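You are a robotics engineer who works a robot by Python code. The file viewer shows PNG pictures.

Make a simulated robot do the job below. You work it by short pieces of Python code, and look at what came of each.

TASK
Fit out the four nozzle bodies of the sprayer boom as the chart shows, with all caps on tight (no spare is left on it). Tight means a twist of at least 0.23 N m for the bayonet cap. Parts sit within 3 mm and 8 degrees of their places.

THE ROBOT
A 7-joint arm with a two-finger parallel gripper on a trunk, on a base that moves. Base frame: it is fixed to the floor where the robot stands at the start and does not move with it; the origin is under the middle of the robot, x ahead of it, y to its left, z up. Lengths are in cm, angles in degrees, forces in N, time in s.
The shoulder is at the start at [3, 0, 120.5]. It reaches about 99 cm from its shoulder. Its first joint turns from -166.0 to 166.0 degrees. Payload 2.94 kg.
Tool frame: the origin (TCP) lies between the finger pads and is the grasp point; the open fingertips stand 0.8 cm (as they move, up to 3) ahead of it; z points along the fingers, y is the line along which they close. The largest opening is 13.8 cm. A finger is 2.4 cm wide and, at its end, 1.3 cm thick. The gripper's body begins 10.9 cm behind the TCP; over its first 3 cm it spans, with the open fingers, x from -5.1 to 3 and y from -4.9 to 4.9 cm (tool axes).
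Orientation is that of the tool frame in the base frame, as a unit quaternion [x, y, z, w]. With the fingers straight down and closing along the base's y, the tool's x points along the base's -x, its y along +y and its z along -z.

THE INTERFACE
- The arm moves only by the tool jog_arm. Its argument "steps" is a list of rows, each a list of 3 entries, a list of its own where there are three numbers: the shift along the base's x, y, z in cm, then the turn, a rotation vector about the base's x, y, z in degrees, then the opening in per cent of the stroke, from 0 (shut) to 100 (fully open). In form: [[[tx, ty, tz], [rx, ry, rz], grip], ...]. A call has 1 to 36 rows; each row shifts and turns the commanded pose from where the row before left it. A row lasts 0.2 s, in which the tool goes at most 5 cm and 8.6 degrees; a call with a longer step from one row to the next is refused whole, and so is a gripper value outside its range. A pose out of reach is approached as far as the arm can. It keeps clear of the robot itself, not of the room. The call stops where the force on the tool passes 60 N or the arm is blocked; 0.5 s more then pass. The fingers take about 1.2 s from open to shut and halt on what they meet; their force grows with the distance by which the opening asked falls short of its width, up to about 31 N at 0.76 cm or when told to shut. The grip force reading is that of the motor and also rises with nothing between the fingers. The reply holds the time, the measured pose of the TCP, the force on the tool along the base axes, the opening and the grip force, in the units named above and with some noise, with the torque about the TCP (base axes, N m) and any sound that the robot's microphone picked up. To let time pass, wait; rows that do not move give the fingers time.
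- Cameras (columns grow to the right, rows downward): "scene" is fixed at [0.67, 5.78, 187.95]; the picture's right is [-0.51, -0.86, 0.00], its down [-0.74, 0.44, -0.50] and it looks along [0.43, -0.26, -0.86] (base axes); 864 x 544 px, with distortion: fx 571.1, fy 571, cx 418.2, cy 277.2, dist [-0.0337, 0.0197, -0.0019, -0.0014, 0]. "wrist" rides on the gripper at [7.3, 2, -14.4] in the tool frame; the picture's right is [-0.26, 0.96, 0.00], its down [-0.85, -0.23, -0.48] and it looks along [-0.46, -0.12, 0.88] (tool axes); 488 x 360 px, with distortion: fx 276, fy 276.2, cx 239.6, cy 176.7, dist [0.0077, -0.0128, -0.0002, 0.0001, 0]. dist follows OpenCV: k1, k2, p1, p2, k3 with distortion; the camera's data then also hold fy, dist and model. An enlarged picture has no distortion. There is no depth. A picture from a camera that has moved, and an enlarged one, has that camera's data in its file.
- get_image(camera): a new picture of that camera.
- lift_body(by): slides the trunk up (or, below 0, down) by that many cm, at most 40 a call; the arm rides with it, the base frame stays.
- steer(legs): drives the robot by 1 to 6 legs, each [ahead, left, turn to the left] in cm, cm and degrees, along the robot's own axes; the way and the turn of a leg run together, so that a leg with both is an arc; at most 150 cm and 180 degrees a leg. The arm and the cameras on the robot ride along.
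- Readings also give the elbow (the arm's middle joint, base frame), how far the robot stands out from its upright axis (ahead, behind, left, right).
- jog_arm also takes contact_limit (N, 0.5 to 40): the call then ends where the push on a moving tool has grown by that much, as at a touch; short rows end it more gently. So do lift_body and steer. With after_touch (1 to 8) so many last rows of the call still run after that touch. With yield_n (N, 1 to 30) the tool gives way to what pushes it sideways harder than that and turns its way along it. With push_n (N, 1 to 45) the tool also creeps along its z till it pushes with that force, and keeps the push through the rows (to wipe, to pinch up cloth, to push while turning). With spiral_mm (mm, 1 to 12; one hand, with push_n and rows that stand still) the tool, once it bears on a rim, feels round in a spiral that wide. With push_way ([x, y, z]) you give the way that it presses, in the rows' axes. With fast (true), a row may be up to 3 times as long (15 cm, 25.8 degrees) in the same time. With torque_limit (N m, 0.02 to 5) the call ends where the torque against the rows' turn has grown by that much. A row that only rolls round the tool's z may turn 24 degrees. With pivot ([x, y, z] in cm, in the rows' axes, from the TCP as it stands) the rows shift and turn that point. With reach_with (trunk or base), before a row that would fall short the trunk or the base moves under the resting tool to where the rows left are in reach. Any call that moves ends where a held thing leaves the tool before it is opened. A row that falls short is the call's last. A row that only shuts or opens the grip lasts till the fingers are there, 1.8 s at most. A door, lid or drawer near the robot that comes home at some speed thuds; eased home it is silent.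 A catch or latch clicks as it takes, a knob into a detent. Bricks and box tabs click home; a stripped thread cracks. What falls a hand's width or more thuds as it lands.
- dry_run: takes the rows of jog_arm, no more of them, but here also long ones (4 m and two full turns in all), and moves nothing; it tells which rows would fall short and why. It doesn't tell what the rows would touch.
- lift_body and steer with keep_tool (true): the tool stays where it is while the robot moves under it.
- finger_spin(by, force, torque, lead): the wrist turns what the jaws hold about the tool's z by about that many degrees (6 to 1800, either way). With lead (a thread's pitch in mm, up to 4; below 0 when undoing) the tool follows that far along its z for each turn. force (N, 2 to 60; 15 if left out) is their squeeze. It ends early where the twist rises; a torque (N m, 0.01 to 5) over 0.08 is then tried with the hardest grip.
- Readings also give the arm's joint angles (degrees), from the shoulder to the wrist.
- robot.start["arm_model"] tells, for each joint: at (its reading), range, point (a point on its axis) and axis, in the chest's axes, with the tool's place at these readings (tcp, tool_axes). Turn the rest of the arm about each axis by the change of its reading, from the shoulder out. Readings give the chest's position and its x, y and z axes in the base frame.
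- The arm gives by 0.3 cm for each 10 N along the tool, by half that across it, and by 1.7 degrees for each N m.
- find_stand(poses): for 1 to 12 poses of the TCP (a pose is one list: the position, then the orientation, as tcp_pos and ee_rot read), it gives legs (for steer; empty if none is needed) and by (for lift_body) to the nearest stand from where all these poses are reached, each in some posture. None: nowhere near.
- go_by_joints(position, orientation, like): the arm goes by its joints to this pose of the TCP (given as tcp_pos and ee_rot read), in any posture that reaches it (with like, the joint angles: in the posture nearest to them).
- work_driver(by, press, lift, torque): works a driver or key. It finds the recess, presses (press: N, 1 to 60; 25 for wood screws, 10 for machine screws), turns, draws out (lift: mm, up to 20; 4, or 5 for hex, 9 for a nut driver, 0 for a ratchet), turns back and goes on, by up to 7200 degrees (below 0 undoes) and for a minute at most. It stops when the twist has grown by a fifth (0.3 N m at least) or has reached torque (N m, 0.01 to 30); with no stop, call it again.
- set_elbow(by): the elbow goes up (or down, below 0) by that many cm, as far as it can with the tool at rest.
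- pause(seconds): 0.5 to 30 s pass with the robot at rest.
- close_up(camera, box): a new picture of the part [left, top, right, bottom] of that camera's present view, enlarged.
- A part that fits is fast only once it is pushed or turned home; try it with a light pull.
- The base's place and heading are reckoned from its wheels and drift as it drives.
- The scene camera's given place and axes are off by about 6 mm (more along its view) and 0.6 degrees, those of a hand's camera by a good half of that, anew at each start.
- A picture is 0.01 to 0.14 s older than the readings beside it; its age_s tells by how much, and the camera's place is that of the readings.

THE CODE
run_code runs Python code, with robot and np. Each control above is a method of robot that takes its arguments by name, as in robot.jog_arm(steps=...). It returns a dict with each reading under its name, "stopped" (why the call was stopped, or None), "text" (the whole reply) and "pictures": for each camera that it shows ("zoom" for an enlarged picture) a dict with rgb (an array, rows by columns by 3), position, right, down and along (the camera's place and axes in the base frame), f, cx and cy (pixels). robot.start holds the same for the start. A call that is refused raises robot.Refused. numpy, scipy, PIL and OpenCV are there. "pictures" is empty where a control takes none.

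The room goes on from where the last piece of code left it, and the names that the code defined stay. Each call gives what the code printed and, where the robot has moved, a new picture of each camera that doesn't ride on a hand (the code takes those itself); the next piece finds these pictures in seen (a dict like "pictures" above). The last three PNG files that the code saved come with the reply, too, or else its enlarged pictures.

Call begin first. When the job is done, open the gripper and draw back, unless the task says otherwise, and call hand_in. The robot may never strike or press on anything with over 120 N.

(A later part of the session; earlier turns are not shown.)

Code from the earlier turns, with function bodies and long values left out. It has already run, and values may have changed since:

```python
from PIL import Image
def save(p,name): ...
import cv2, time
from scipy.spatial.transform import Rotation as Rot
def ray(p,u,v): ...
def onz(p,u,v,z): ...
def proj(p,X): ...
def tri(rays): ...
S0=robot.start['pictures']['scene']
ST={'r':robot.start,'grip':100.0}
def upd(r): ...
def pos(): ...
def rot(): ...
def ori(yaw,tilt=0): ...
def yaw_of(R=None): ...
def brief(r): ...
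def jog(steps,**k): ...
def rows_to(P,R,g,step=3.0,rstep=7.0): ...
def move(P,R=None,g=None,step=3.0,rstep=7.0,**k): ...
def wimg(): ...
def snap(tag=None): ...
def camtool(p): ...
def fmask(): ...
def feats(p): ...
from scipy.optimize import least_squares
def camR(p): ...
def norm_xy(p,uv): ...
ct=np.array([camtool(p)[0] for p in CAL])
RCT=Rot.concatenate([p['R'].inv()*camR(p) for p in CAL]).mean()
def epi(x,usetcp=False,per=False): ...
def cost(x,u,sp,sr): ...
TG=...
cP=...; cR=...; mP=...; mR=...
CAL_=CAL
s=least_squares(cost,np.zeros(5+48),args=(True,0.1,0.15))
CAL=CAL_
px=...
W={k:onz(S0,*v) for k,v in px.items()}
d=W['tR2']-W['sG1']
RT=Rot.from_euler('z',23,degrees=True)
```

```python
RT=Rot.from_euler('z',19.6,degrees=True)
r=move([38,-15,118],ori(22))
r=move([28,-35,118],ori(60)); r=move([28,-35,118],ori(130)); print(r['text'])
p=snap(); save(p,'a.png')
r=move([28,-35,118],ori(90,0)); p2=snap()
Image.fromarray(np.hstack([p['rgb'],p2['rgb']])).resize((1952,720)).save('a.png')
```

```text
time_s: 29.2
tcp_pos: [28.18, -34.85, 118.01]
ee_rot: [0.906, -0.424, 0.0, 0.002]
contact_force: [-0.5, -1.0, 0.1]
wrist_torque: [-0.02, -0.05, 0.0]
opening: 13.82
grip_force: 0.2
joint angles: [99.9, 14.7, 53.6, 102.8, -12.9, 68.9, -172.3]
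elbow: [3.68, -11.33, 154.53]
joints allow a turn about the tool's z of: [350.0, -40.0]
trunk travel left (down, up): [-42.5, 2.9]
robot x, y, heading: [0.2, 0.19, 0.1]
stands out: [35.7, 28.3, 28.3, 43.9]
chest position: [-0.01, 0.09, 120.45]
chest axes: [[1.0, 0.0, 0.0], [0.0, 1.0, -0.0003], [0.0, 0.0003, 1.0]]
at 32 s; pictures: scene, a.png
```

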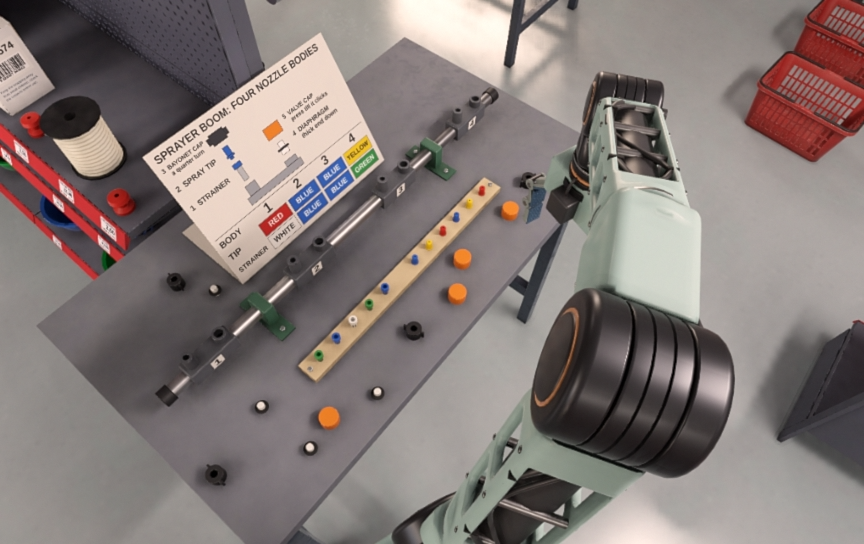

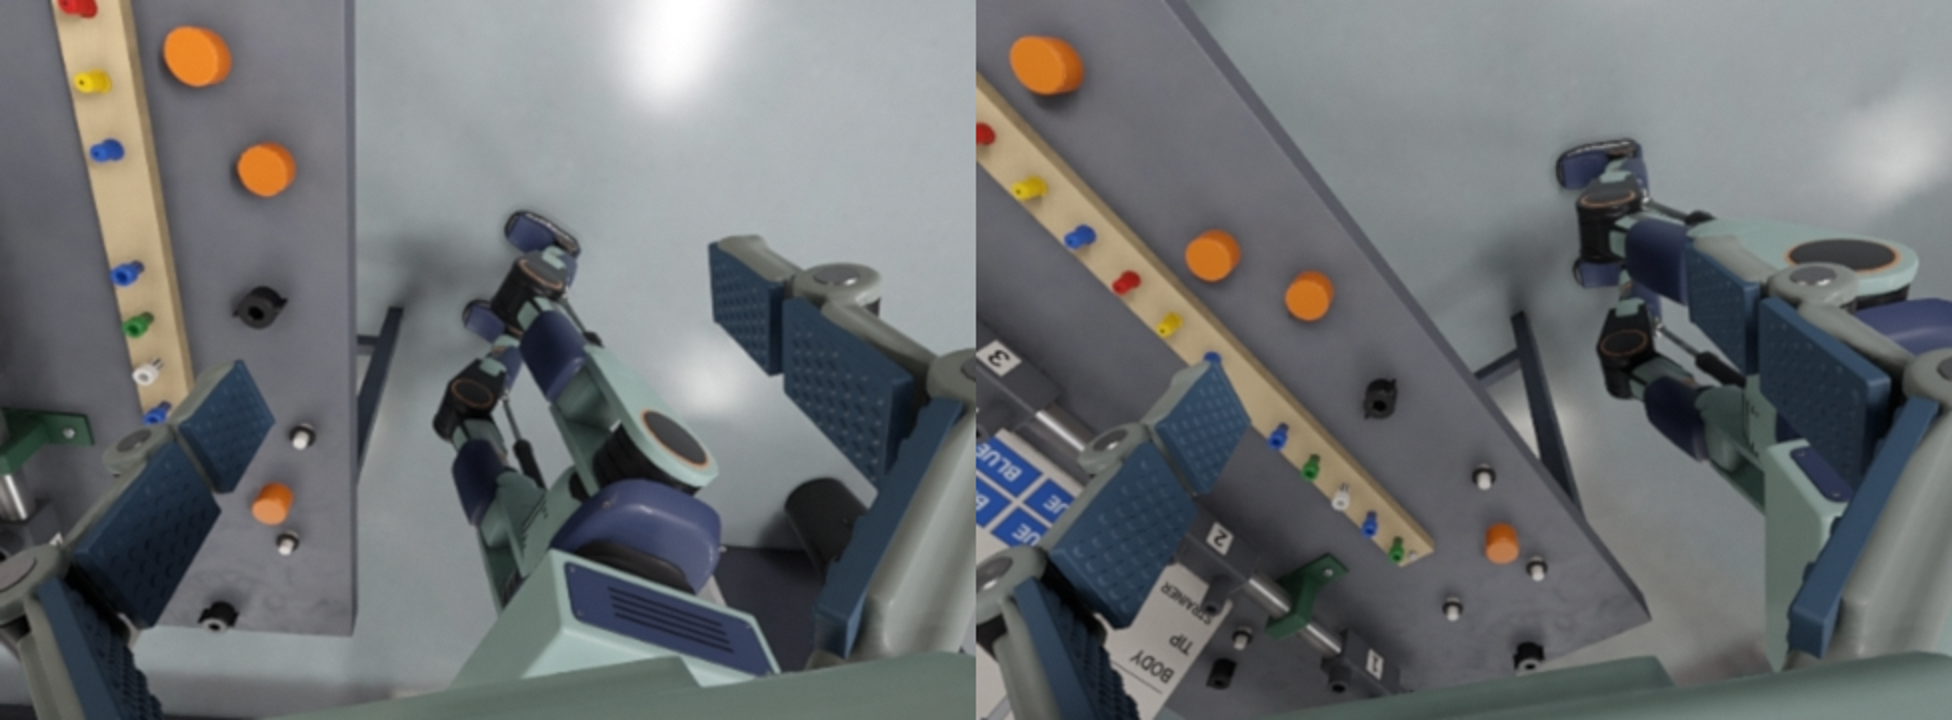

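```python
print('leg',tri([ray(p,393/2,308/2),ray(p2,(1518-976)/2,313/2)]))
print('knee R',tri([ray(p,520/2,285/2),ray(p2,(1605-976)/2,205/2)]))
print('chest corner',tri([ray(p,552/2,551/2),ray(p2,(1770-976)/2,447/2)]))
r=move([33,-15,120],ori(0)); print(brief(r),r['joint angles'])
tgt=RT.apply([-1,-15,0])
r=upd(robot.steer(legs=[[float(tgt[0]),float(tgt[1]),0],[0,0,19.6]])); print(r['text'])
```

```text
leg (array([ 25.885,  43.332, -50.041]), [np.float64(0.18271069344550472), np.float64(0.18271069344548896)])
knee R (array([ 4.766, -7.659, 22.063]), [np.float64(1.3452898325556077), np.float64(1.3452898325556093)])
chest corner (array([ 8.988, -8.918, 97.217]), [np.float64(0.0009269710401057984), np.float64(0.0009269710401107556)])
t 35.1 pos [ 32.81 -15.04 120.02] ypr [ 0.   -0.34 -0.  ] F [-1.0, 0.1, -0.1] T [0.01, -0.06, -0.01] open 13.82 gf 0.1 stop None [87.0, -11.9, 53.0, 117.7, 10.3, 69.5, -38.2]
time_s: 38.1
tcp_pos: [40.05, -17.23, 120.11]
ee_rot: [-0.173, 0.985, 0.001, 0.0]
contact_force: [0.4, 0.0, 0.0]
wrist_torque: [-0.01, 0.0, -0.01]
opening: 13.82
grip_force: 0.1
joint angles: [87.0, -11.3, 53.5, 117.3, 9.8, 69.8, -37.6]
elbow: [7.29, -7.14, 155.88]
trunk travel left (down, up): [-42.5, 2.9]
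robot x, y, heading: [4.22, -13.88, 19.8]
stands out: [37.9, 28.3, 28.3, 28.3]
chest position: [4.21, -14.19, 120.58]
chest axes: [[0.9412, 0.3378, 0.0], [-0.3378, 0.9412, 0.0001], [0.0, -0.0001, 1.0]]
at 38 s; pictures: scene
```

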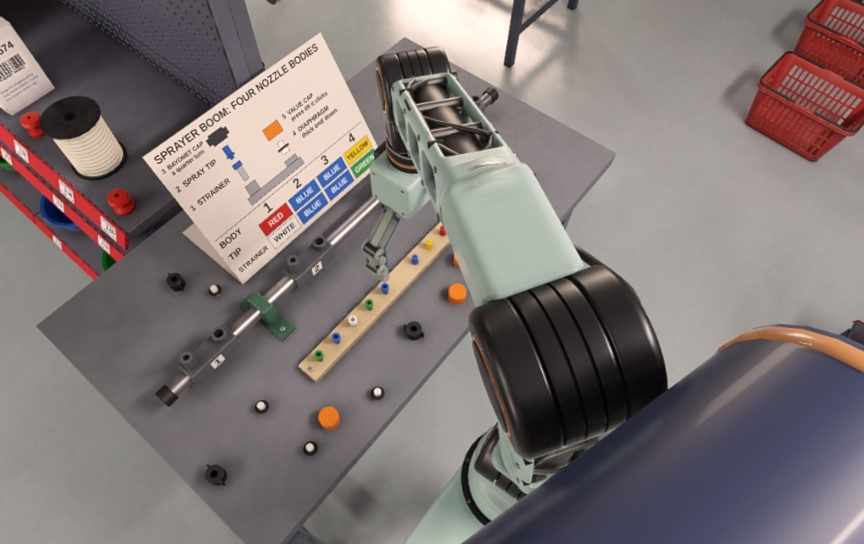

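```python
H=19.6
def zoom_at(X,p=None,mag=6.0,cam='wrist'):
    p=wimg() if p is None else p
    u,v=proj(p,X)[0]
    Wd,Ht=(488,360) if cam=='wrist' else (864,544)
    w,h=Wd/mag,Ht/mag
    l=float(np.clip(u-w/2,0,Wd-w)); t=float(np.clip(v-h/2,0,Ht-h))
    z=robot.close_up(camera=cam,box=[int(round(l)),int(round(t)),int(round(l+w)),int(round(t+h))])['pictures']['zoom']
    z['tcp']=pos(); z['R']=rot()
    return z
def sheet(ps,name='a.png',cols=3,scale=1):
    ims=[(p['rgb'] if isinstance(p,dict) else p) for p in ps]
    while len(ims)%cols: ims.append(np.zeros_like(ims[0]))
    im=np.vstack([np.hstack(ims[i:i+cols]) for i in range(0,len(ims),cols)])
    if scale!=1: im=cv2.resize(im,None,fx=scale,fy=scale,interpolation=cv2.INTER_CUBIC)
    Image.fromarray(im).save(name)
r=move([55,-10,112],ori(H)); r=move([63.5,-6.5,102],ori(H)); print(brief(r),r['joint angles'])
p=snap(); za=zoom_at(W['N2'],p,4); zb=zoom_at(W['V2'],p,4)
sheet([p,za,zb])
```

```text
t 41.4 pos [ 63.54  -6.41 102.05] ypr [19.81  0.09 -0.13] F [-0.6, 0.0, -0.1] T [0.0, -0.02, 0.02] open 13.82 gf 0.0 stop None [41.1, 49.0, 45.5, 82.9, -36.9, 63.8, 11.1]
at 42 s; pictures: scene, a.png
```

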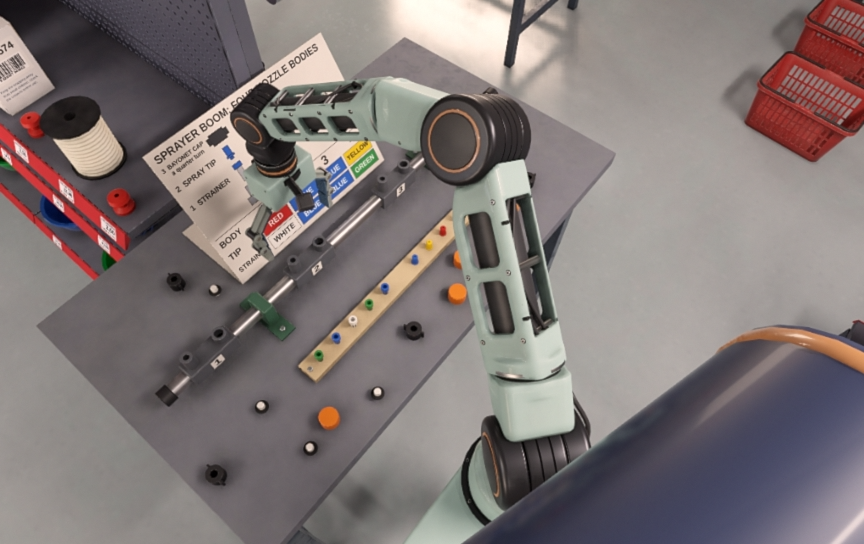

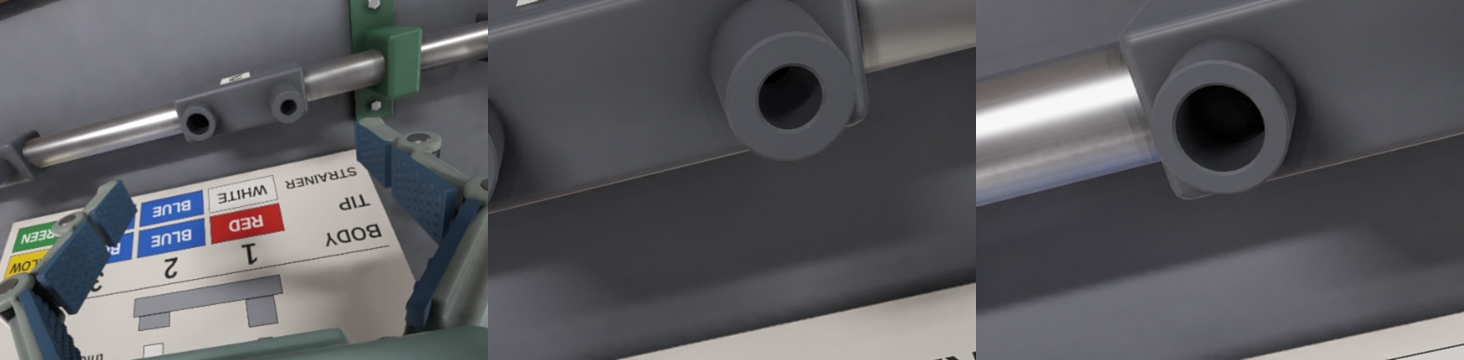

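```python
from scipy import ndimage as ndi
from scipy.signal import fftconvolve
def rectify(p,C,half,res=0.01):
    n=int(half/res); xs=np.arange(-n,n+1)*res
    gx,gy=np.meshgrid(xs,xs)
    X=np.stack([C[0]+gx,C[1]+gy,np.full_like(gx,C[2])],-1).reshape(-1,3)
    c=(X-np.array(p['position']))@camR(p).as_matrix()
    u=(p['f']*c[:,0]/c[:,2]+p['cx']).reshape(gx.shape).astype(np.float32); v=(p.get('fy',p['f'])*c[:,1]/c[:,2]+p['cy']).reshape(gx.shape).astype(np.float32)
    im=cv2.remap(p['rgb'].astype(np.float32),u,v,cv2.INTER_CUBIC,borderMode=cv2.BORDER_REPLICATE)
    return im,n
def fitc(p,C,r,search=1.0,pol=0,tol=0.12,res=0.01,arc=None,chan=None):
    """horizontal circle near C, radius about r; pol=+1: brighter outside, -1: brighter inside, 0: any. Result lies in plane z=C[2]."""
    C=np.array(C,float); im,n=rectify(p,C,r*(1+tol)+search+0.15,res)
    im=np.sqrt(np.clip(im,0,255))*16 if chan is None else chan(im)[...,None]
    sm=cv2.GaussianBlur(im,(0,0),1.5); sm=sm.reshape(im.shape)
    gx=np.gradient(sm,axis=1); gy=np.gradient(sm,axis=0)
    th=np.radians(np.arange(0,360,3.0)) if arc is None else np.radians(np.arange(arc[0],arc[1],2.0))
    mag=np.sqrt((gx**2+gy**2).sum(-1))
    k=np.argmax(gx**2+gy**2,-1)[...,None]; ax=np.take_along_axis(gx,k,-1)[...,0]; ay=np.take_along_axis(gy,k,-1)[...,0]
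    nn=np.hypot(ax,ay)+1e-6; wgt=np.tanh(mag/4); ax=ax/nn; ay=ay/nn
    if pol: fields=[cv2.GaussianBlur(wgt*ax*pol,(0,0),1),cv2.GaussianBlur(wgt*ay*pol,(0,0),1)]
    else: fields=[cv2.GaussianBlur(wgt*(ax*ax-ay*ay),(0,0),1),cv2.GaussianBlur(wgt*2*ax*ay,(0,0),1)]
    best=(-1e9,)
    yy,xx=np.mgrid[-n:n+1,-n:n+1]; ok=np.hypot(xx,yy)*res<=search
    for rr in np.arange(r*(1-tol),r*(1+tol)+1e-9,1.5*res)/res:
        m=int(rr)+2; K=np.zeros((2,2*m+1,2*m+1),np.float32)
        ix=np.round(m+rr*np.cos(th)).astype(int); iy=np.round(m+rr*np.sin(th)).astype(int)
        f=1 if pol else 2
        np.add.at(K[0],(iy,ix),np.cos(f*th)); np.add.at(K[1],(iy,ix),np.sin(f*th))
        sc=sum(cv2.filter2D(fields[i].astype(np.float32),-1,K[i],borderType=cv2.BORDER_CONSTANT) for i in (0,1))/len(th)
        sc=np.where(ok,sc,-1); j=np.unravel_index(np.argmax(sc),sc.shape)
        if sc[j]>best[0]: best=(sc[j],j[1],j[0],rr)
    score,cx,cy,rr=best; x=np.array([cx,cy,rr],float)
    for w in (4,3):
        t=np.arange(-w,w+0.01,0.25)
        X=x[0]+np.outer(np.cos(th),x[2]+t); Y=x[1]+np.outer(np.sin(th),x[2]+t)
        G=np.stack([ndi.map_coordinates(gx[...,c],[Y,X],order=3,mode='nearest')*np.cos(th)[:,None]+ndi.map_coordinates(gy[...,c],[Y,X],order=3,mode='nearest')*np.sin(th)[:,None] for c in range(gx.shape[-1])],-1)
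        g=G.mean(-1)*pol if pol else np.linalg.norm(G,axis=-1)
        j=np.argmax(g,1); gm=g[np.arange(len(th)),j]; good=(j>0)&(j<len(t)-1)&(gm>0.7)
        ex=X[np.arange(len(th)),j][good]; ey=Y[np.arange(len(th)),j][good]
        if good.sum()<8: break
        s=least_squares(lambda q:np.hypot(ex-q[0],ey-q[1])-q[2],x,loss='cauchy',f_scale=0.6); x=s.x
    out=dict(C=np.array([C[0]+(x[0]-n)*res,C[1]+(x[1]-n)*res,C[2]]),r=x[2]*res,score=float(score),inl=float((np.abs(s.fun)<1.2).sum()/len(th)) if good.sum()>=8 else 0,cam=np.array(p['position'],float))
    return out
def scaled(f,r):
    return f['cam']+(f['C']-f['cam'])*r/f['r']
def atz(f,z):
    s=(z-f['cam'][2])/(f['C'][2]-f['cam'][2]); return f['cam']+(f['C']-f['cam'])*s, f['r']*s
def draw(p,circs,col=(0,255,0)):
    im=np.ascontiguousarray((p['rgb']).copy())
    for C,r in circs:
        th=np.radians(np.arange(0,360,12)); uv=proj(p,np.array(C)+r*np.stack([np.cos(th),np.sin(th),0*th],1))
        for u,v in uv:
            if 0<=u<im.shape[1]-1 and 0<=v<im.shape[0]-1: cv2.circle(im,(int(round(u)),int(round(v))),1,col,-1)
    return im
def multi(fs):
    X,e=tri([(f['cam'],(f['C']-f['cam'])/np.linalg.norm(f['C']-f['cam'])) for f in fs])
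    return X,np.round(e,3),np.array([atz(f,X[2])[1] for f in fs])
N2=onz(za,302,96,94); V2=onz(zb,244,128,94)
print(N2,V2)
fa=fitc(za,N2,0.6,0.5,pol=1,tol=0.25); fb=fitc(zb,V2,0.85,0.5,pol=1,tol=0.25); print(fa,fb)
VW=[]
for off in [(0,0,0),(0,0,8),(-6,3,0),(2,-3,0)]:
    r=move(np.array([63.5,-6.5,102])+RT.apply(off),ori(H)); p=snap()
    VW.append((zoom_at(N2,p,3),zoom_at(V2,p,3)))
sheet([v[0] for v in VW]+[v[1] for v in VW],cols=4)
```

```text
[61.424 -2.588 94.   ] [63.452 -9.925 94.   ]
{'C': array([61.459, -2.585, 94.   ]), 'r': np.float64(0.6434100763370388), 'score': 0.9952095150947571, 'inl': 1.0, 'cam': array([ 55.97,  -7.  , 116.48])} {'C': array([63.474, -9.93 , 94.   ]), 'r': np.float64(0.9320896403056032), 'score': 0.9949895143508911, 'inl': 1.0, 'cam': array([ 55.97,  -7.  , 116.48])}
at 48 s; pictures: scene, a.png
```

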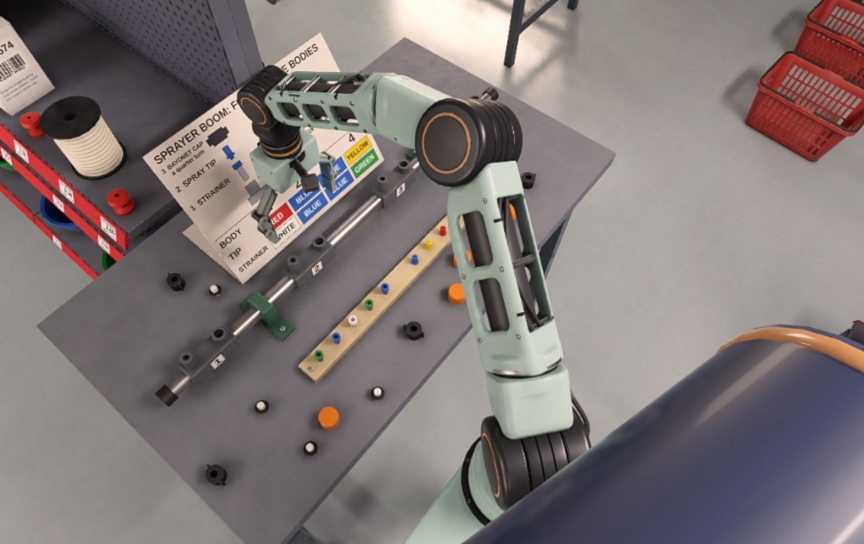

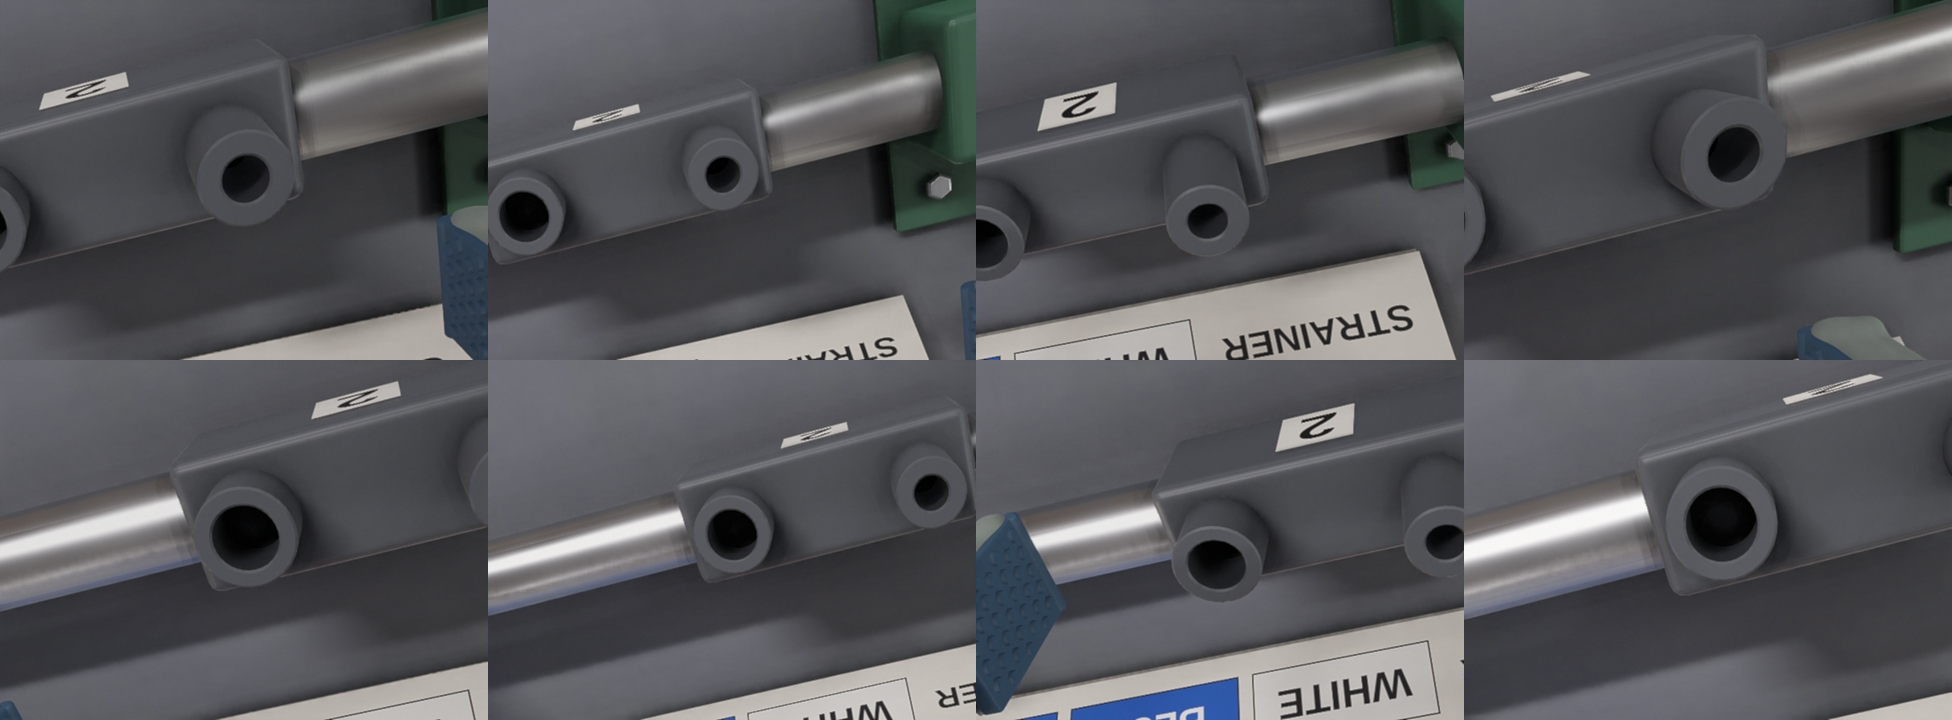

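```python
fN=[fitc(v[0],N2,0.64,1.2,pol=1) for v in VW]; fV=[fitc(v[1],V2,0.93,1.2,pol=1) for v in VW]
print([(round(f['score'],2),f['inl']) for f in fN+fV])
print(multi(fN)); print(multi(fV))
N2=multi(fN)[0]; V2=multi(fV)[0]
fN=[fitc(v[0],N2,0.6,.3,pol=1) for v in VW]; fV=[fitc(v[1],V2,0.9,.3,pol=1) for v in VW]
fNo=[fitc(v[0],N2,1.2,.2) for v in VW]; fVo=[fitc(v[1],V2,1.28,.2,tol=0.08) for v in VW]
for f in (fN,fV,fNo,fVo): print(multi(f),[x['inl'] for x in f])
sheet([draw(v[0],[(f['C'],f['r']),(g['C'],g['r'])]) for v,f,g in zip(VW,fN,fNo)]+[draw(v[1],[(f['C'],f['r']),(g['C'],g['r'])]) for v,f,g in zip(VW,fV,fVo)],cols=4)
```

```text
[(0.99, 1.0), (0.99, 1.0), (0.39, 0.225), (0.99, 0.9666666666666667), (0.99, 0.9916666666666667), (1.0, 0.9333333333333333), (0.99, 0.9416666666666667), (0.99, 0.9916666666666667)]
(array([60.517, -3.385, 97.556]), array([0.093, 0.129, 0.233, 0.153]), array([0.537, 0.528, 0.526, 0.539]))
(array([62.57 , -9.6  , 96.716]), array([0.074, 0.128, 0.032, 0.048]), array([0.812, 0.812, 0.811, 0.814]))
(array([60.452, -3.432, 98.138]), array([0.069, 0.11 , 0.024, 0.027]), array([0.521, 0.517, 0.519, 0.523])) [1.0, 1.0, 1.0, 1.0]
(array([62.57 , -9.6  , 96.717]), array([0.074, 0.128, 0.032, 0.048]), array([0.813, 0.813, 0.811, 0.814])) [1.0, 0.9416666666666667, 0.9583333333333334, 0.9916666666666667]
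(array([60.445, -3.431, 98.123]), array([0.062, 0.094, 0.024, 0.019]), array([1.077, 1.072, 1.073, 1.081])) [0.8083333333333333, 0.625, 0.43333333333333335, 0.675]
(array([62.554, -9.596, 96.722]), array([0.072, 0.117, 0.029, 0.04 ]), array([1.277, 1.272, 1.279, 1.28 ])) [0.6416666666666667, 0.7, 0.8083333333333333, 0.725]
at 48 s; pictures: a.png
```

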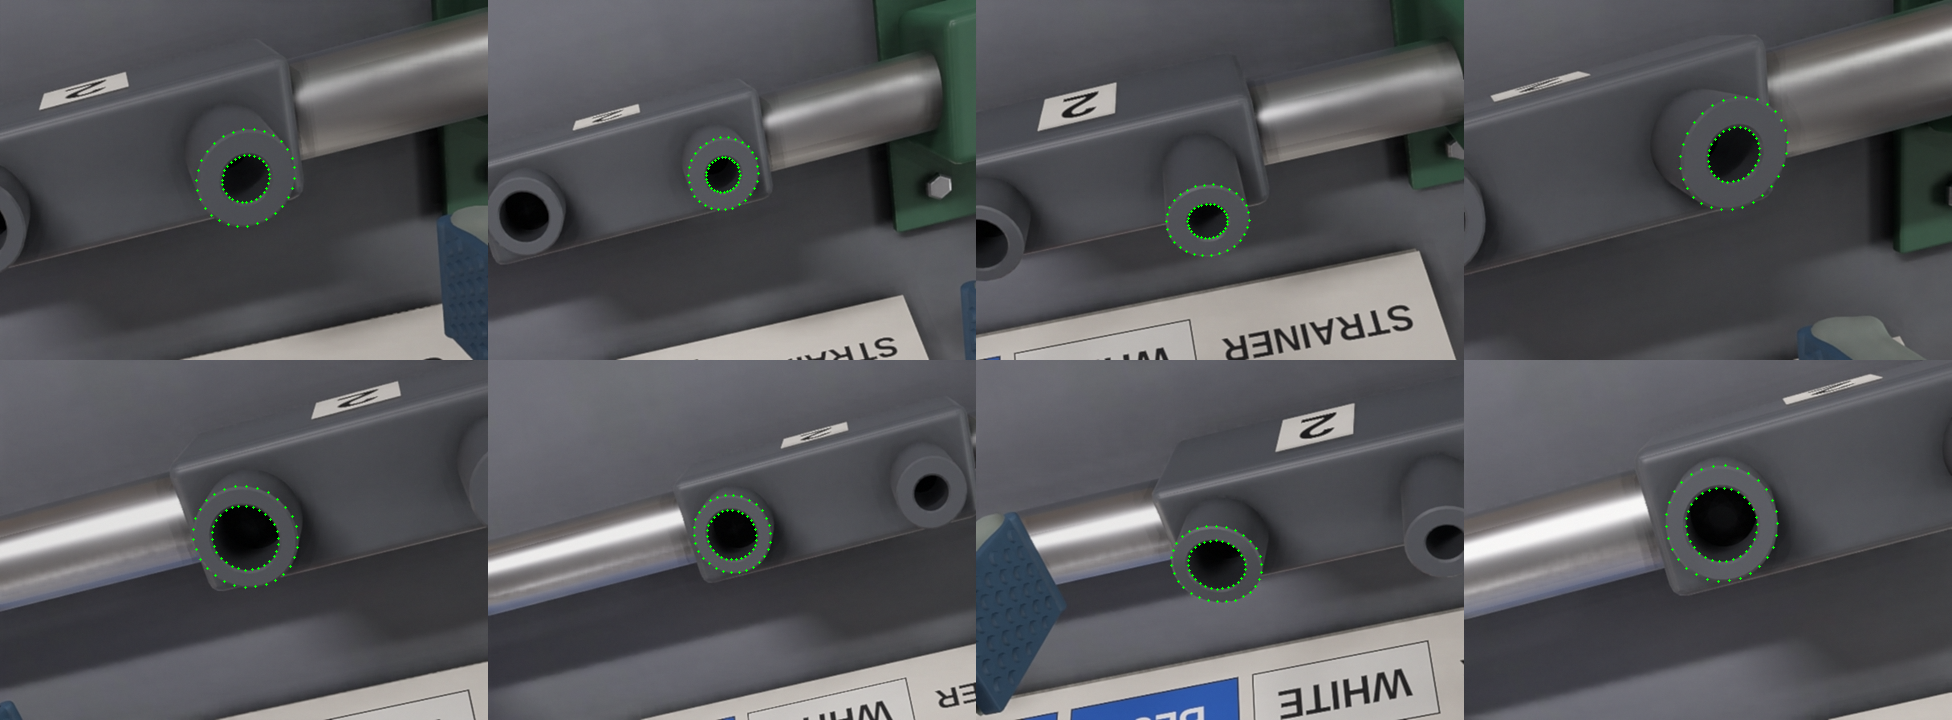

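```python
def T(x,y,z): return RT.apply([x,y,z])
def toT(P): return RT.inv().apply(P)
r=move(pos()+[0,0,4],ori(H))
sW=np.array([47.0,-7.6,91.5]); tB=np.array([53.,-25,91.])
VS=[]
for off in [(0,0,8),(0,0,16),(-12,0,7),(4,-4,8)]:
    r=move(sW+RT.apply(off),ori(H)); p=snap(); VS.append(zoom_at(sW,p,3))
VT=[]
for off in [(0,0,8),(0,0,16),(-12,0,7),(4,-4,8)]:
    r=move(tB+RT.apply(off),ori(H)); p=snap(); VT.append(zoom_at(tB,p,3))
sheet(VS+VT,cols=4)
```

```text
at 64 s; pictures: scene, a.png
```

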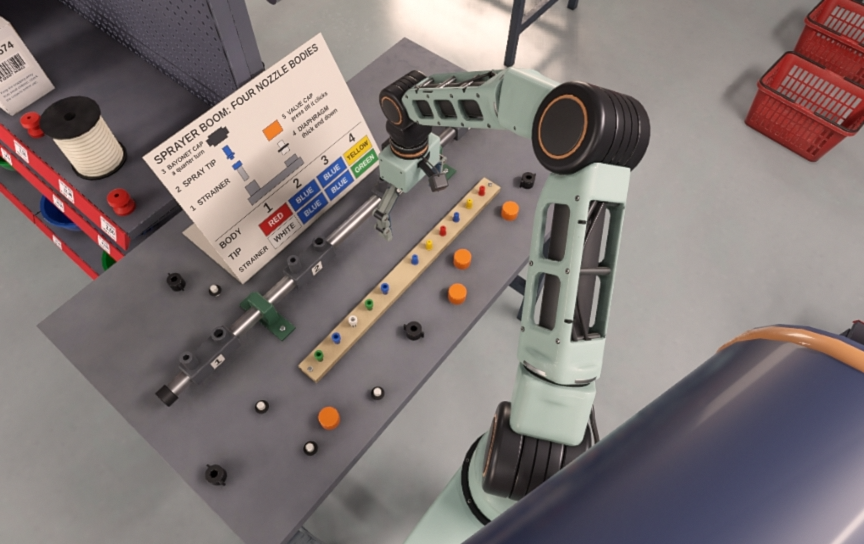

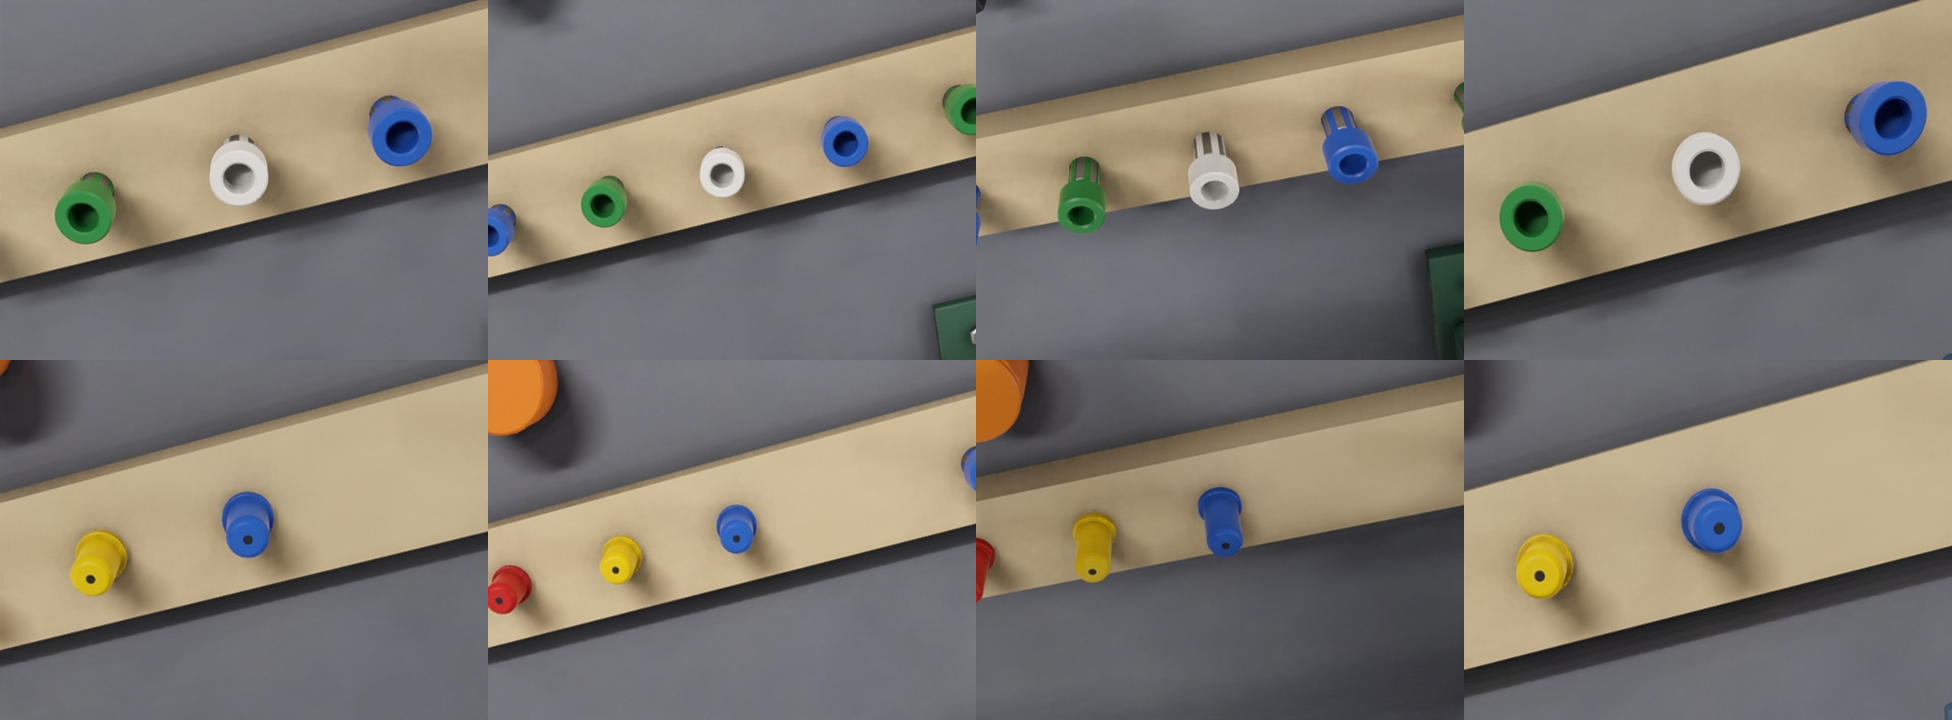

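```python
def triuv(ps,uvs,off=488):
    return tri([ray(p,u%488,v%360) for p,(u,v) in zip(ps,uvs)])
for name,uv in {'sW':[(238,177),(722,175),(1215,190),(1707,169)],'sG2':[(84,216),(603,205),(1081,214),(1530,218)],'sB1':[(402,137),(846,145),(1353,165),(1892,118)]}.items():
    X,e=triuv(VS,uv)
    fs=[fitc(p,X,0.4,0.2,pol=1,tol=0.2) for p in VS]; fo=[fitc(p,X,0.72,0.15,tol=0.15,arc=(H-90,H+90)) for p in VS]
    print(name,X,multi(fs),[f['inl'] for f in fs],multi(fo))
    if name=='sW': sW=multi(fs)[0]
for name,uv in {'tB1':[(248,540),(736,538),(1226,546),(1719,528)],'tY1':[(91,579),(616,570),(1092,572),(1540,576)]}.items():
    X,e=triuv(VT,uv)
    fs=[fitc(p,X,0.12,0.1,pol=1,tol=0.3,res=0.005) for p in VT]; fo=[fitc(p,X,0.52,0.15,tol=0.15,arc=(H-90,H+90)) for p in VT]
    print(name,X,multi(fs),[f['inl'] for f in fs],multi(fo))
    if name=='tB1': tB=multi(fs)[0]
# side views
r=move(sW+RT.apply([-13,0,5]),ori(H,-35)); p=snap(); a=zoom_at(sW-[0,0,1.2],p,6); print(brief(r))
r=move(tB+RT.apply([-13,0,5]),ori(H,-35)); p2=snap(); b=zoom_at(tB-[0,0,1.0],p2,6)
def ruler(p,C,n=40,col=(255,0,0)):
    im=np.ascontiguousarray(cv2.resize(p['rgb'],None,fx=2,fy=2,interpolation=cv2.INTER_CUBIC))
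    for i in range(n+1):
        X=np.array(C)-[0,0,0.1*i]; side=np.cross([0,0,1],X-p['position']); side/=np.linalg.norm(side)
        uv=(proj(p,[X+side*0.9,X+side*(1.0 if i%5 else 1.15)])+0.5)*2-0.5
        cv2.line(im,tuple(np.round(uv[0]).astype(int).tolist()),tuple(np.round(uv[1]).astype(int).tolist()),col,1)
    return im
sheet([ruler(a,sW),ruler(b,tB)],cols=2); SIDE=(a,b)
```

```text
sW [46.626 -7.864 92.414] (array([46.658, -7.869, 92.399]), array([0.115, 0.126, 0.076, 0.089]), array([0.425, 0.424, 0.428, 0.427])) [1.0, 0.975, 0.9583333333333334, 0.9666666666666667] (array([46.631, -7.874, 92.41 ]), array([0.117, 0.128, 0.077, 0.099]), array([0.806, 0.809, 0.803, 0.8  ]))
sG2 [ 48.102 -12.101  92.285] (array([ 48.12 , -12.107,  92.347]), array([0.127, 0.133, 0.079, 0.081]), array([0.424, 0.423, 0.422, 0.426])) [1.0, 0.8416666666666667, 0.9166666666666666, 1.0] (array([ 48.12 , -12.106,  92.342]), array([0.126, 0.134, 0.075, 0.079]), array([0.782, 0.786, 0.787, 0.788]))
sB1 [45.207 -3.645 92.468] (array([45.208, -3.642, 92.43 ]), array([0.096, 0.114, 0.071, 0.093]), array([0.422, 0.422, 0.424, 0.426])) [1.0, 0.8916666666666667, 0.925, 1.0] (array([45.208, -3.645, 92.441]), array([0.097, 0.112, 0.068, 0.088]), array([0.777, 0.781, 0.793, 0.786]))
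tB1 [ 52.698 -24.898  91.735] (array([ 52.707, -24.908,  91.7  ]), array([0.067, 0.041, 0.044, 0.087]), array([0.131, 0.124, 0.127, 0.134])) [0.9416666666666667, 0.8416666666666667, 0.675, 0.9166666666666666] (array([ 52.646, -24.934,  91.72 ]), array([0.037, 0.049, 0.029, 0.058]), array([0.587, 0.576, 0.488, 0.617]))
tY1 [ 54.189 -29.21   91.703] (array([ 54.184, -29.231,  91.693]), array([0.067, 0.032, 0.031, 0.057]), array([0.123, 0.117, 0.121, 0.127])) [1.0, 0.85, 0.9833333333333333, 1.0] (array([ 54.129, -29.197,  91.693]), array([0.028, 0.04 , 0.037, 0.037]), array([0.587, 0.588, 0.501, 0.586]))
t 66.0 pos [ 42.64 -17.32  97.88] ypr [ 21.01 -21.46   7.94] F [-0.3, 0.1, -1.2] T [0.02, 0.02, 0.04] open 13.82 gf 0.1 stop None
at 68 s; pictures: scene, a.png
```

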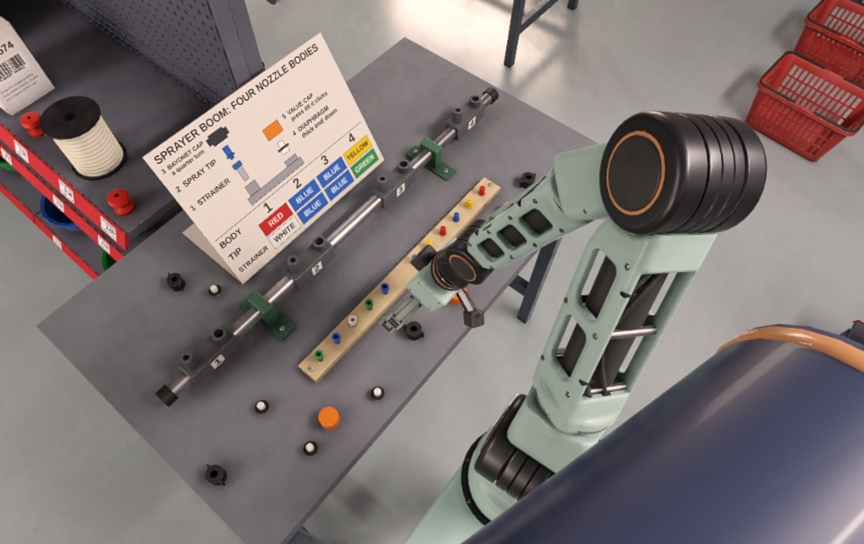

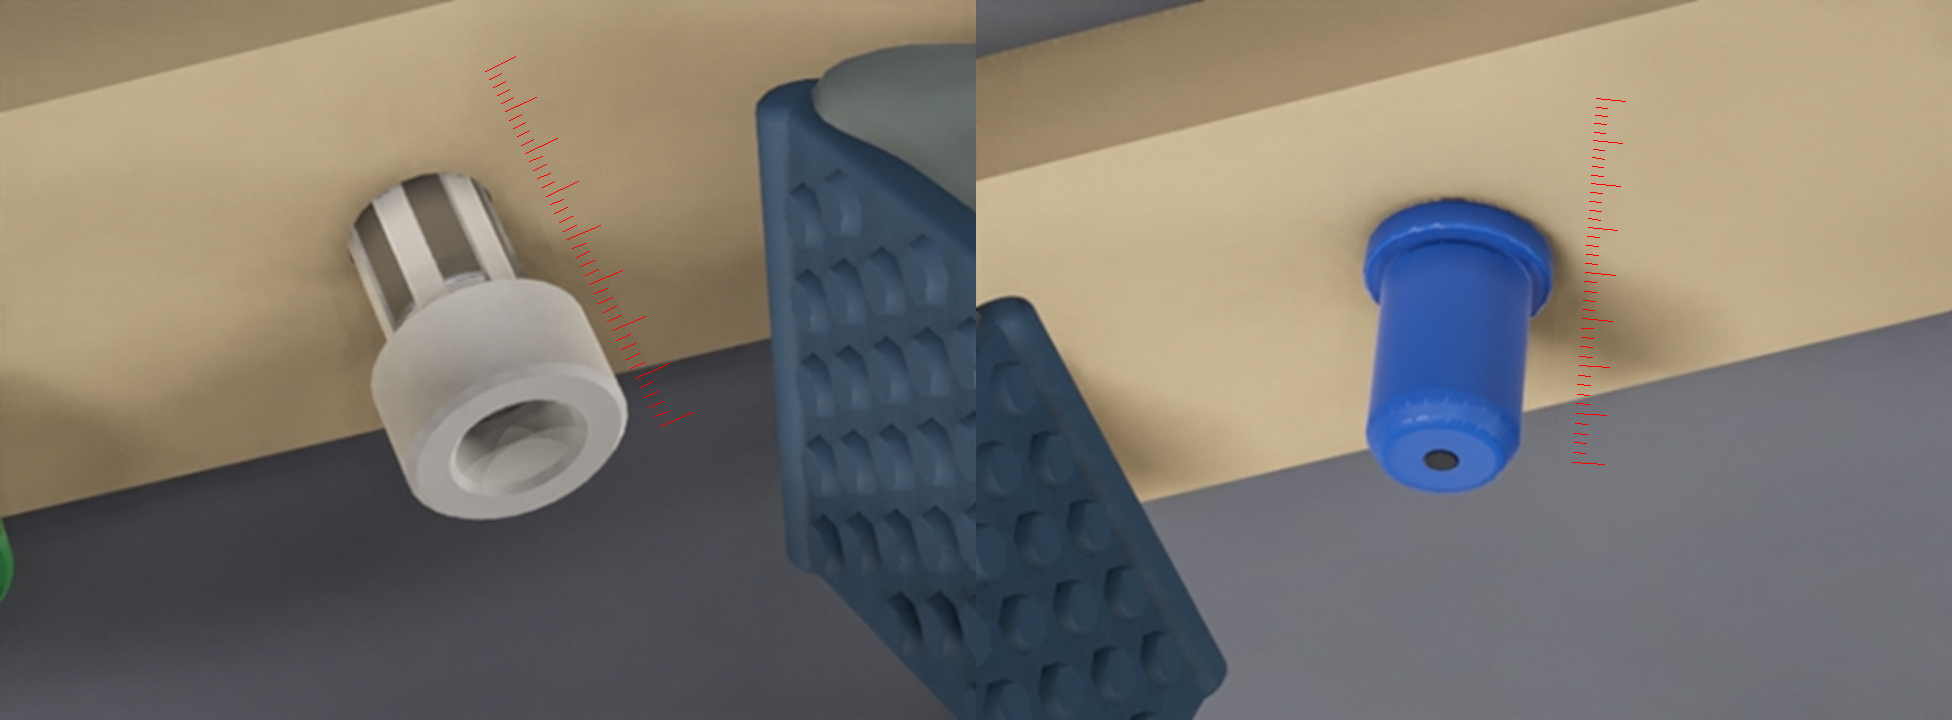

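```python
print(ST['r']['text']); print(tB+RT.apply([-13,0,5]),(rot()*ori(H,-35).inv()).as_rotvec(degrees=True))
KN=('time_s','tcp_pos','ee_rot','contact_force','wrist_torque','opening','grip_force','joint angles','elbow','joints allow','trunk travel','robot x','stands out','chest ')
def extra(r):
    return [l for l in r['text'].split('\n') if not l.startswith(KN)]
def jog(steps,**k):
    r=upd(robot.jog_arm(steps=[[list(map(float,a)),list(map(float,b)),float(g)] for a,b,g in steps],**k))
    e=extra(r)
    if e: print('  NOTE:',e)
    return r
r=move(pos()+[3,1,8],ori(H)); print(brief(r))
```

```text
time_s: 67.6
tcp_pos: [42.34, -18.47, 97.64]
ee_rot: [-0.165, 0.964, 0.038, 0.204]
contact_force: [0.0, -0.8, -0.1]
mean force: [0.53, 0.04, -0.2]
wrist_torque: [0.01, 0.0, 0.01]
opening: 13.82
grip_force: 0.0
joint angles: [86.5, 21.3, 50.2, 146.7, -39.2, 1.2, -1.6]
elbow: [15.34, -26.19, 153.27]
trunk travel left (down, up): [-42.5, 2.9]
robot x, y, heading: [4.22, -13.88, 19.9]
stands out: [36.2, 28.3, 28.3, 28.3]
chest position: [4.09, -14.16, 120.47]
chest axes: [[0.9411, 0.3382, 0.0], [-0.3382, 0.9411, 0.0], [0.0, 0.0, 1.0]]
[ 40.461 -29.269  96.7  ] [-3.375 10.521 -0.069]
t 68.8 pos [ 45.04 -17.51 105.67] ypr [19.7   0.04  0.23] F [-0.3, -0.1, 0.1] T [0.0, 0.0, 0.01] open 13.82 gf 0.2 stop None
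at 69 s; pictures: scene
```

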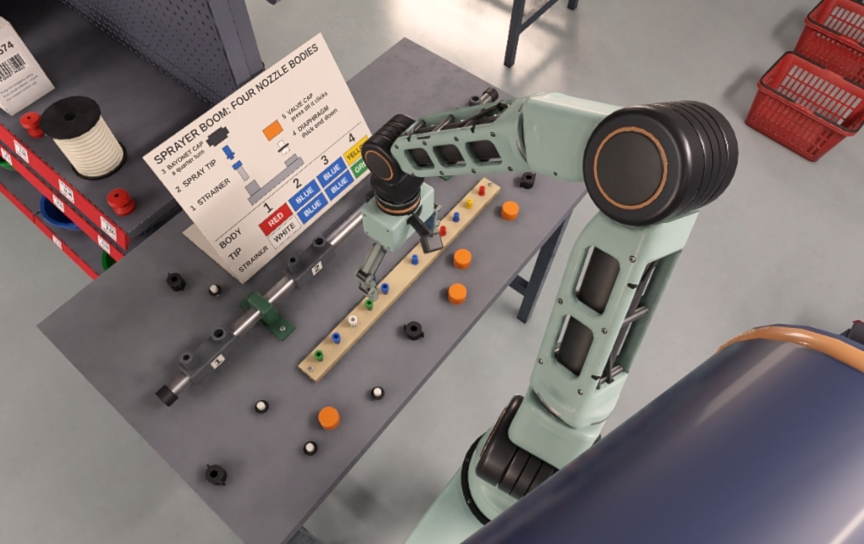

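```python
Z3=np.zeros(3)
def grip(g,n=1):
    ST['grip']=g
    return jog([[Z3,Z3,g]]*n)
FI=[]
for g in (40,25,12,0):
    r=grip(g); r=upd(robot.pause(seconds=0.5)); print(g,brief(r))
    p=snap(); z=robot.close_up(camera='wrist',box=[159,95,321,215])['pictures']['zoom']; z['tcp']=pos(); z['R']=rot(); z['open']=r['opening']
    FI.append((p,z))
sheet([f[0] for f in FI]+[f[1] for f in FI],cols=4)
```

```text
NOTE: ['mean force: [-0.07, 0.16, -0.21]']
40 t 70.2 pos [ 45.08 -17.53 105.68] ypr [19.58 -0.36 -0.05] F [0.1, -0.5, 0.9] T [-0.01, 0.02, 0.01] open 5.49 gf 0.2 stop None
  NOTE: ['mean force: [-0.13, -0.09, 0.28]']
25 t 71.8 pos [ 45.08 -17.52 105.68] ypr [19.58 -0.36 -0.05] F [0.8, 0.0, 0.1] T [-0.02, 0.02, -0.01] open 3.48 gf 0.0 stop None
  NOTE: ['mean force: [0.18, -0.22, -0.36]']
12 t 73.5 pos [ 45.08 -17.53 105.68] ypr [19.58 -0.36 -0.05] F [0.3, 0.3, -0.3] T [0.01, 0.02, 0.0] open 1.66 gf 0.0 stop None
  NOTE: ['mean force: [-0.15, 0.09, 0.32]']
0 t 75.0 pos [ 45.08 -17.52 105.68] ypr [19.58 -0.36 -0.05] F [-0.5, -0.1, 0.3] T [0.03, -0.01, 0.02] open 0.00 gf 24.4 stop None
at 76 s; pictures: scene, a.png
```

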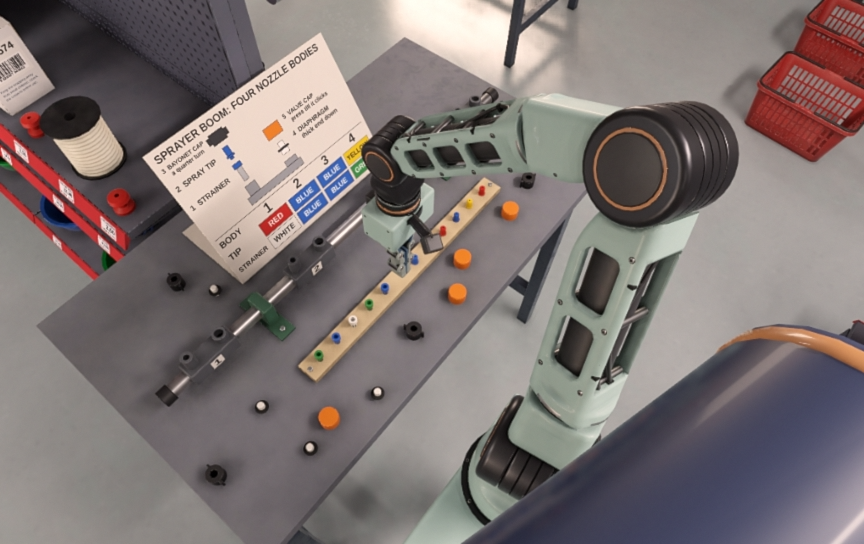

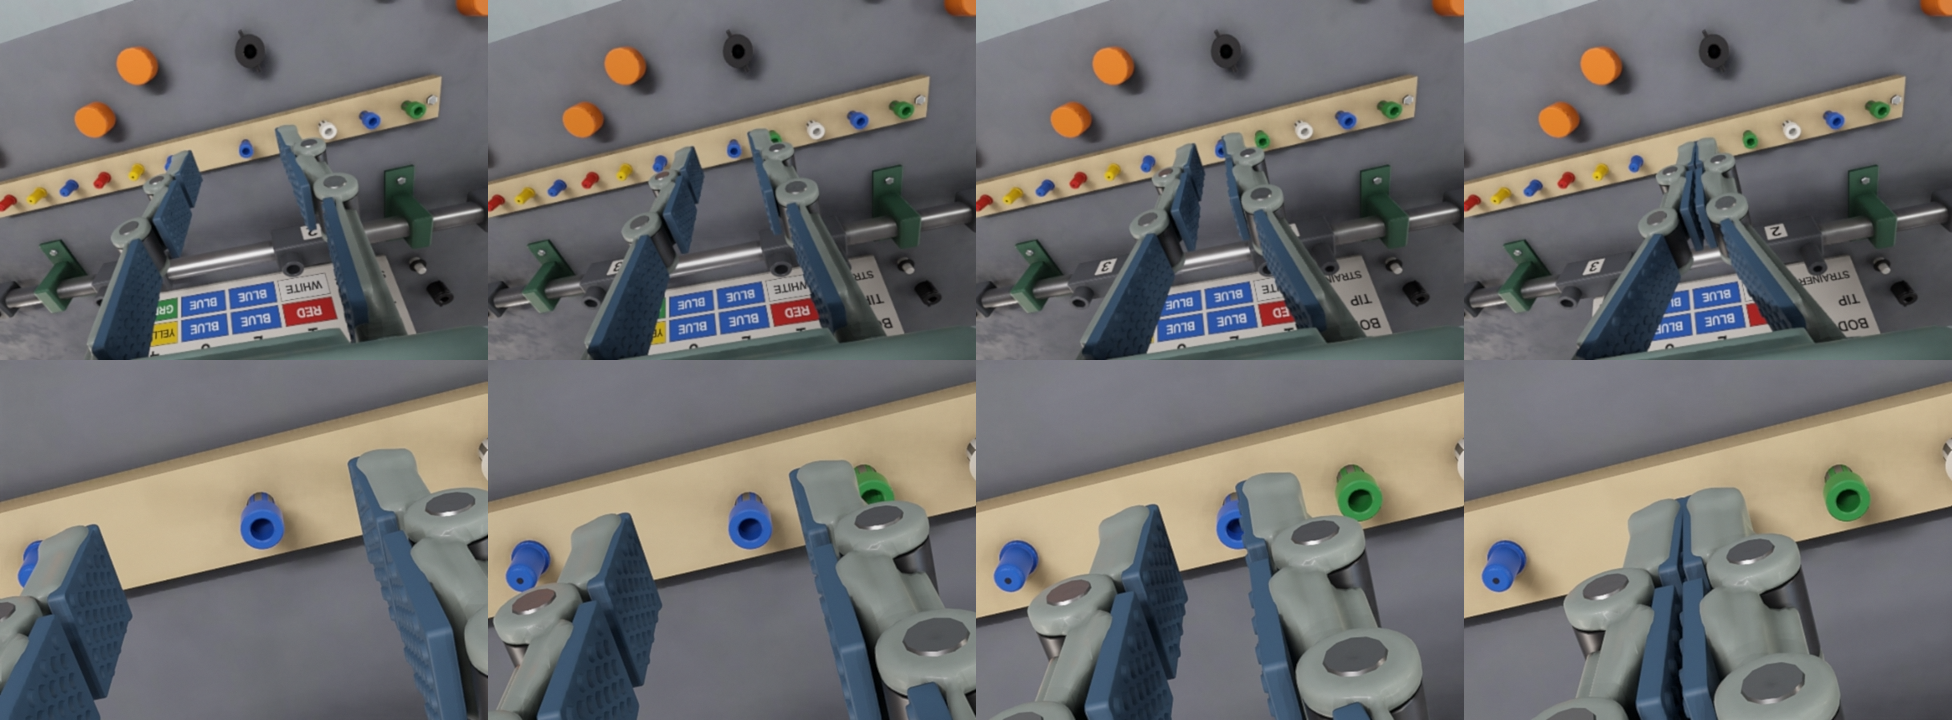

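```python
KN=KN+('mean force',)
CT=np.array([7.27,1.98,-14.43])
def toolcam(p):
    q=dict(p); M=RCT.as_matrix(); q['position']=CT.copy(); q['right'],q['down'],q['along']=M[:,0],M[:,1],M[:,2]; return q
def big(p,s=2): return cv2.resize(p['rgb'],None,fx=s,fy=s,interpolation=cv2.INTER_CUBIC)
r=grip(70); r=upd(robot.pause(seconds=0.5)); print(brief(r))
p=snap(); q=toolcam(p)
ZF=[]
for s in (-1,1):
    u,v=proj(q,[0,s*r['opening']/2,1.4])[0]
    z=robot.close_up(camera='wrist',box=[int(u-49),int(v-36),int(u+49),int(v+36)])['pictures']['zoom']; ZF.append(toolcam(z))
sheet([big(z) for z in ZF],cols=2)
```

```text
t 77.2 pos [ 45.08 -17.53 105.68] ypr [19.58 -0.36 -0.05] F [-0.1, 1.0, -0.3] T [0.02, 0.0, 0.0] open 9.63 gf 0.0 stop None
at 78 s; pictures: scene, a.png
```

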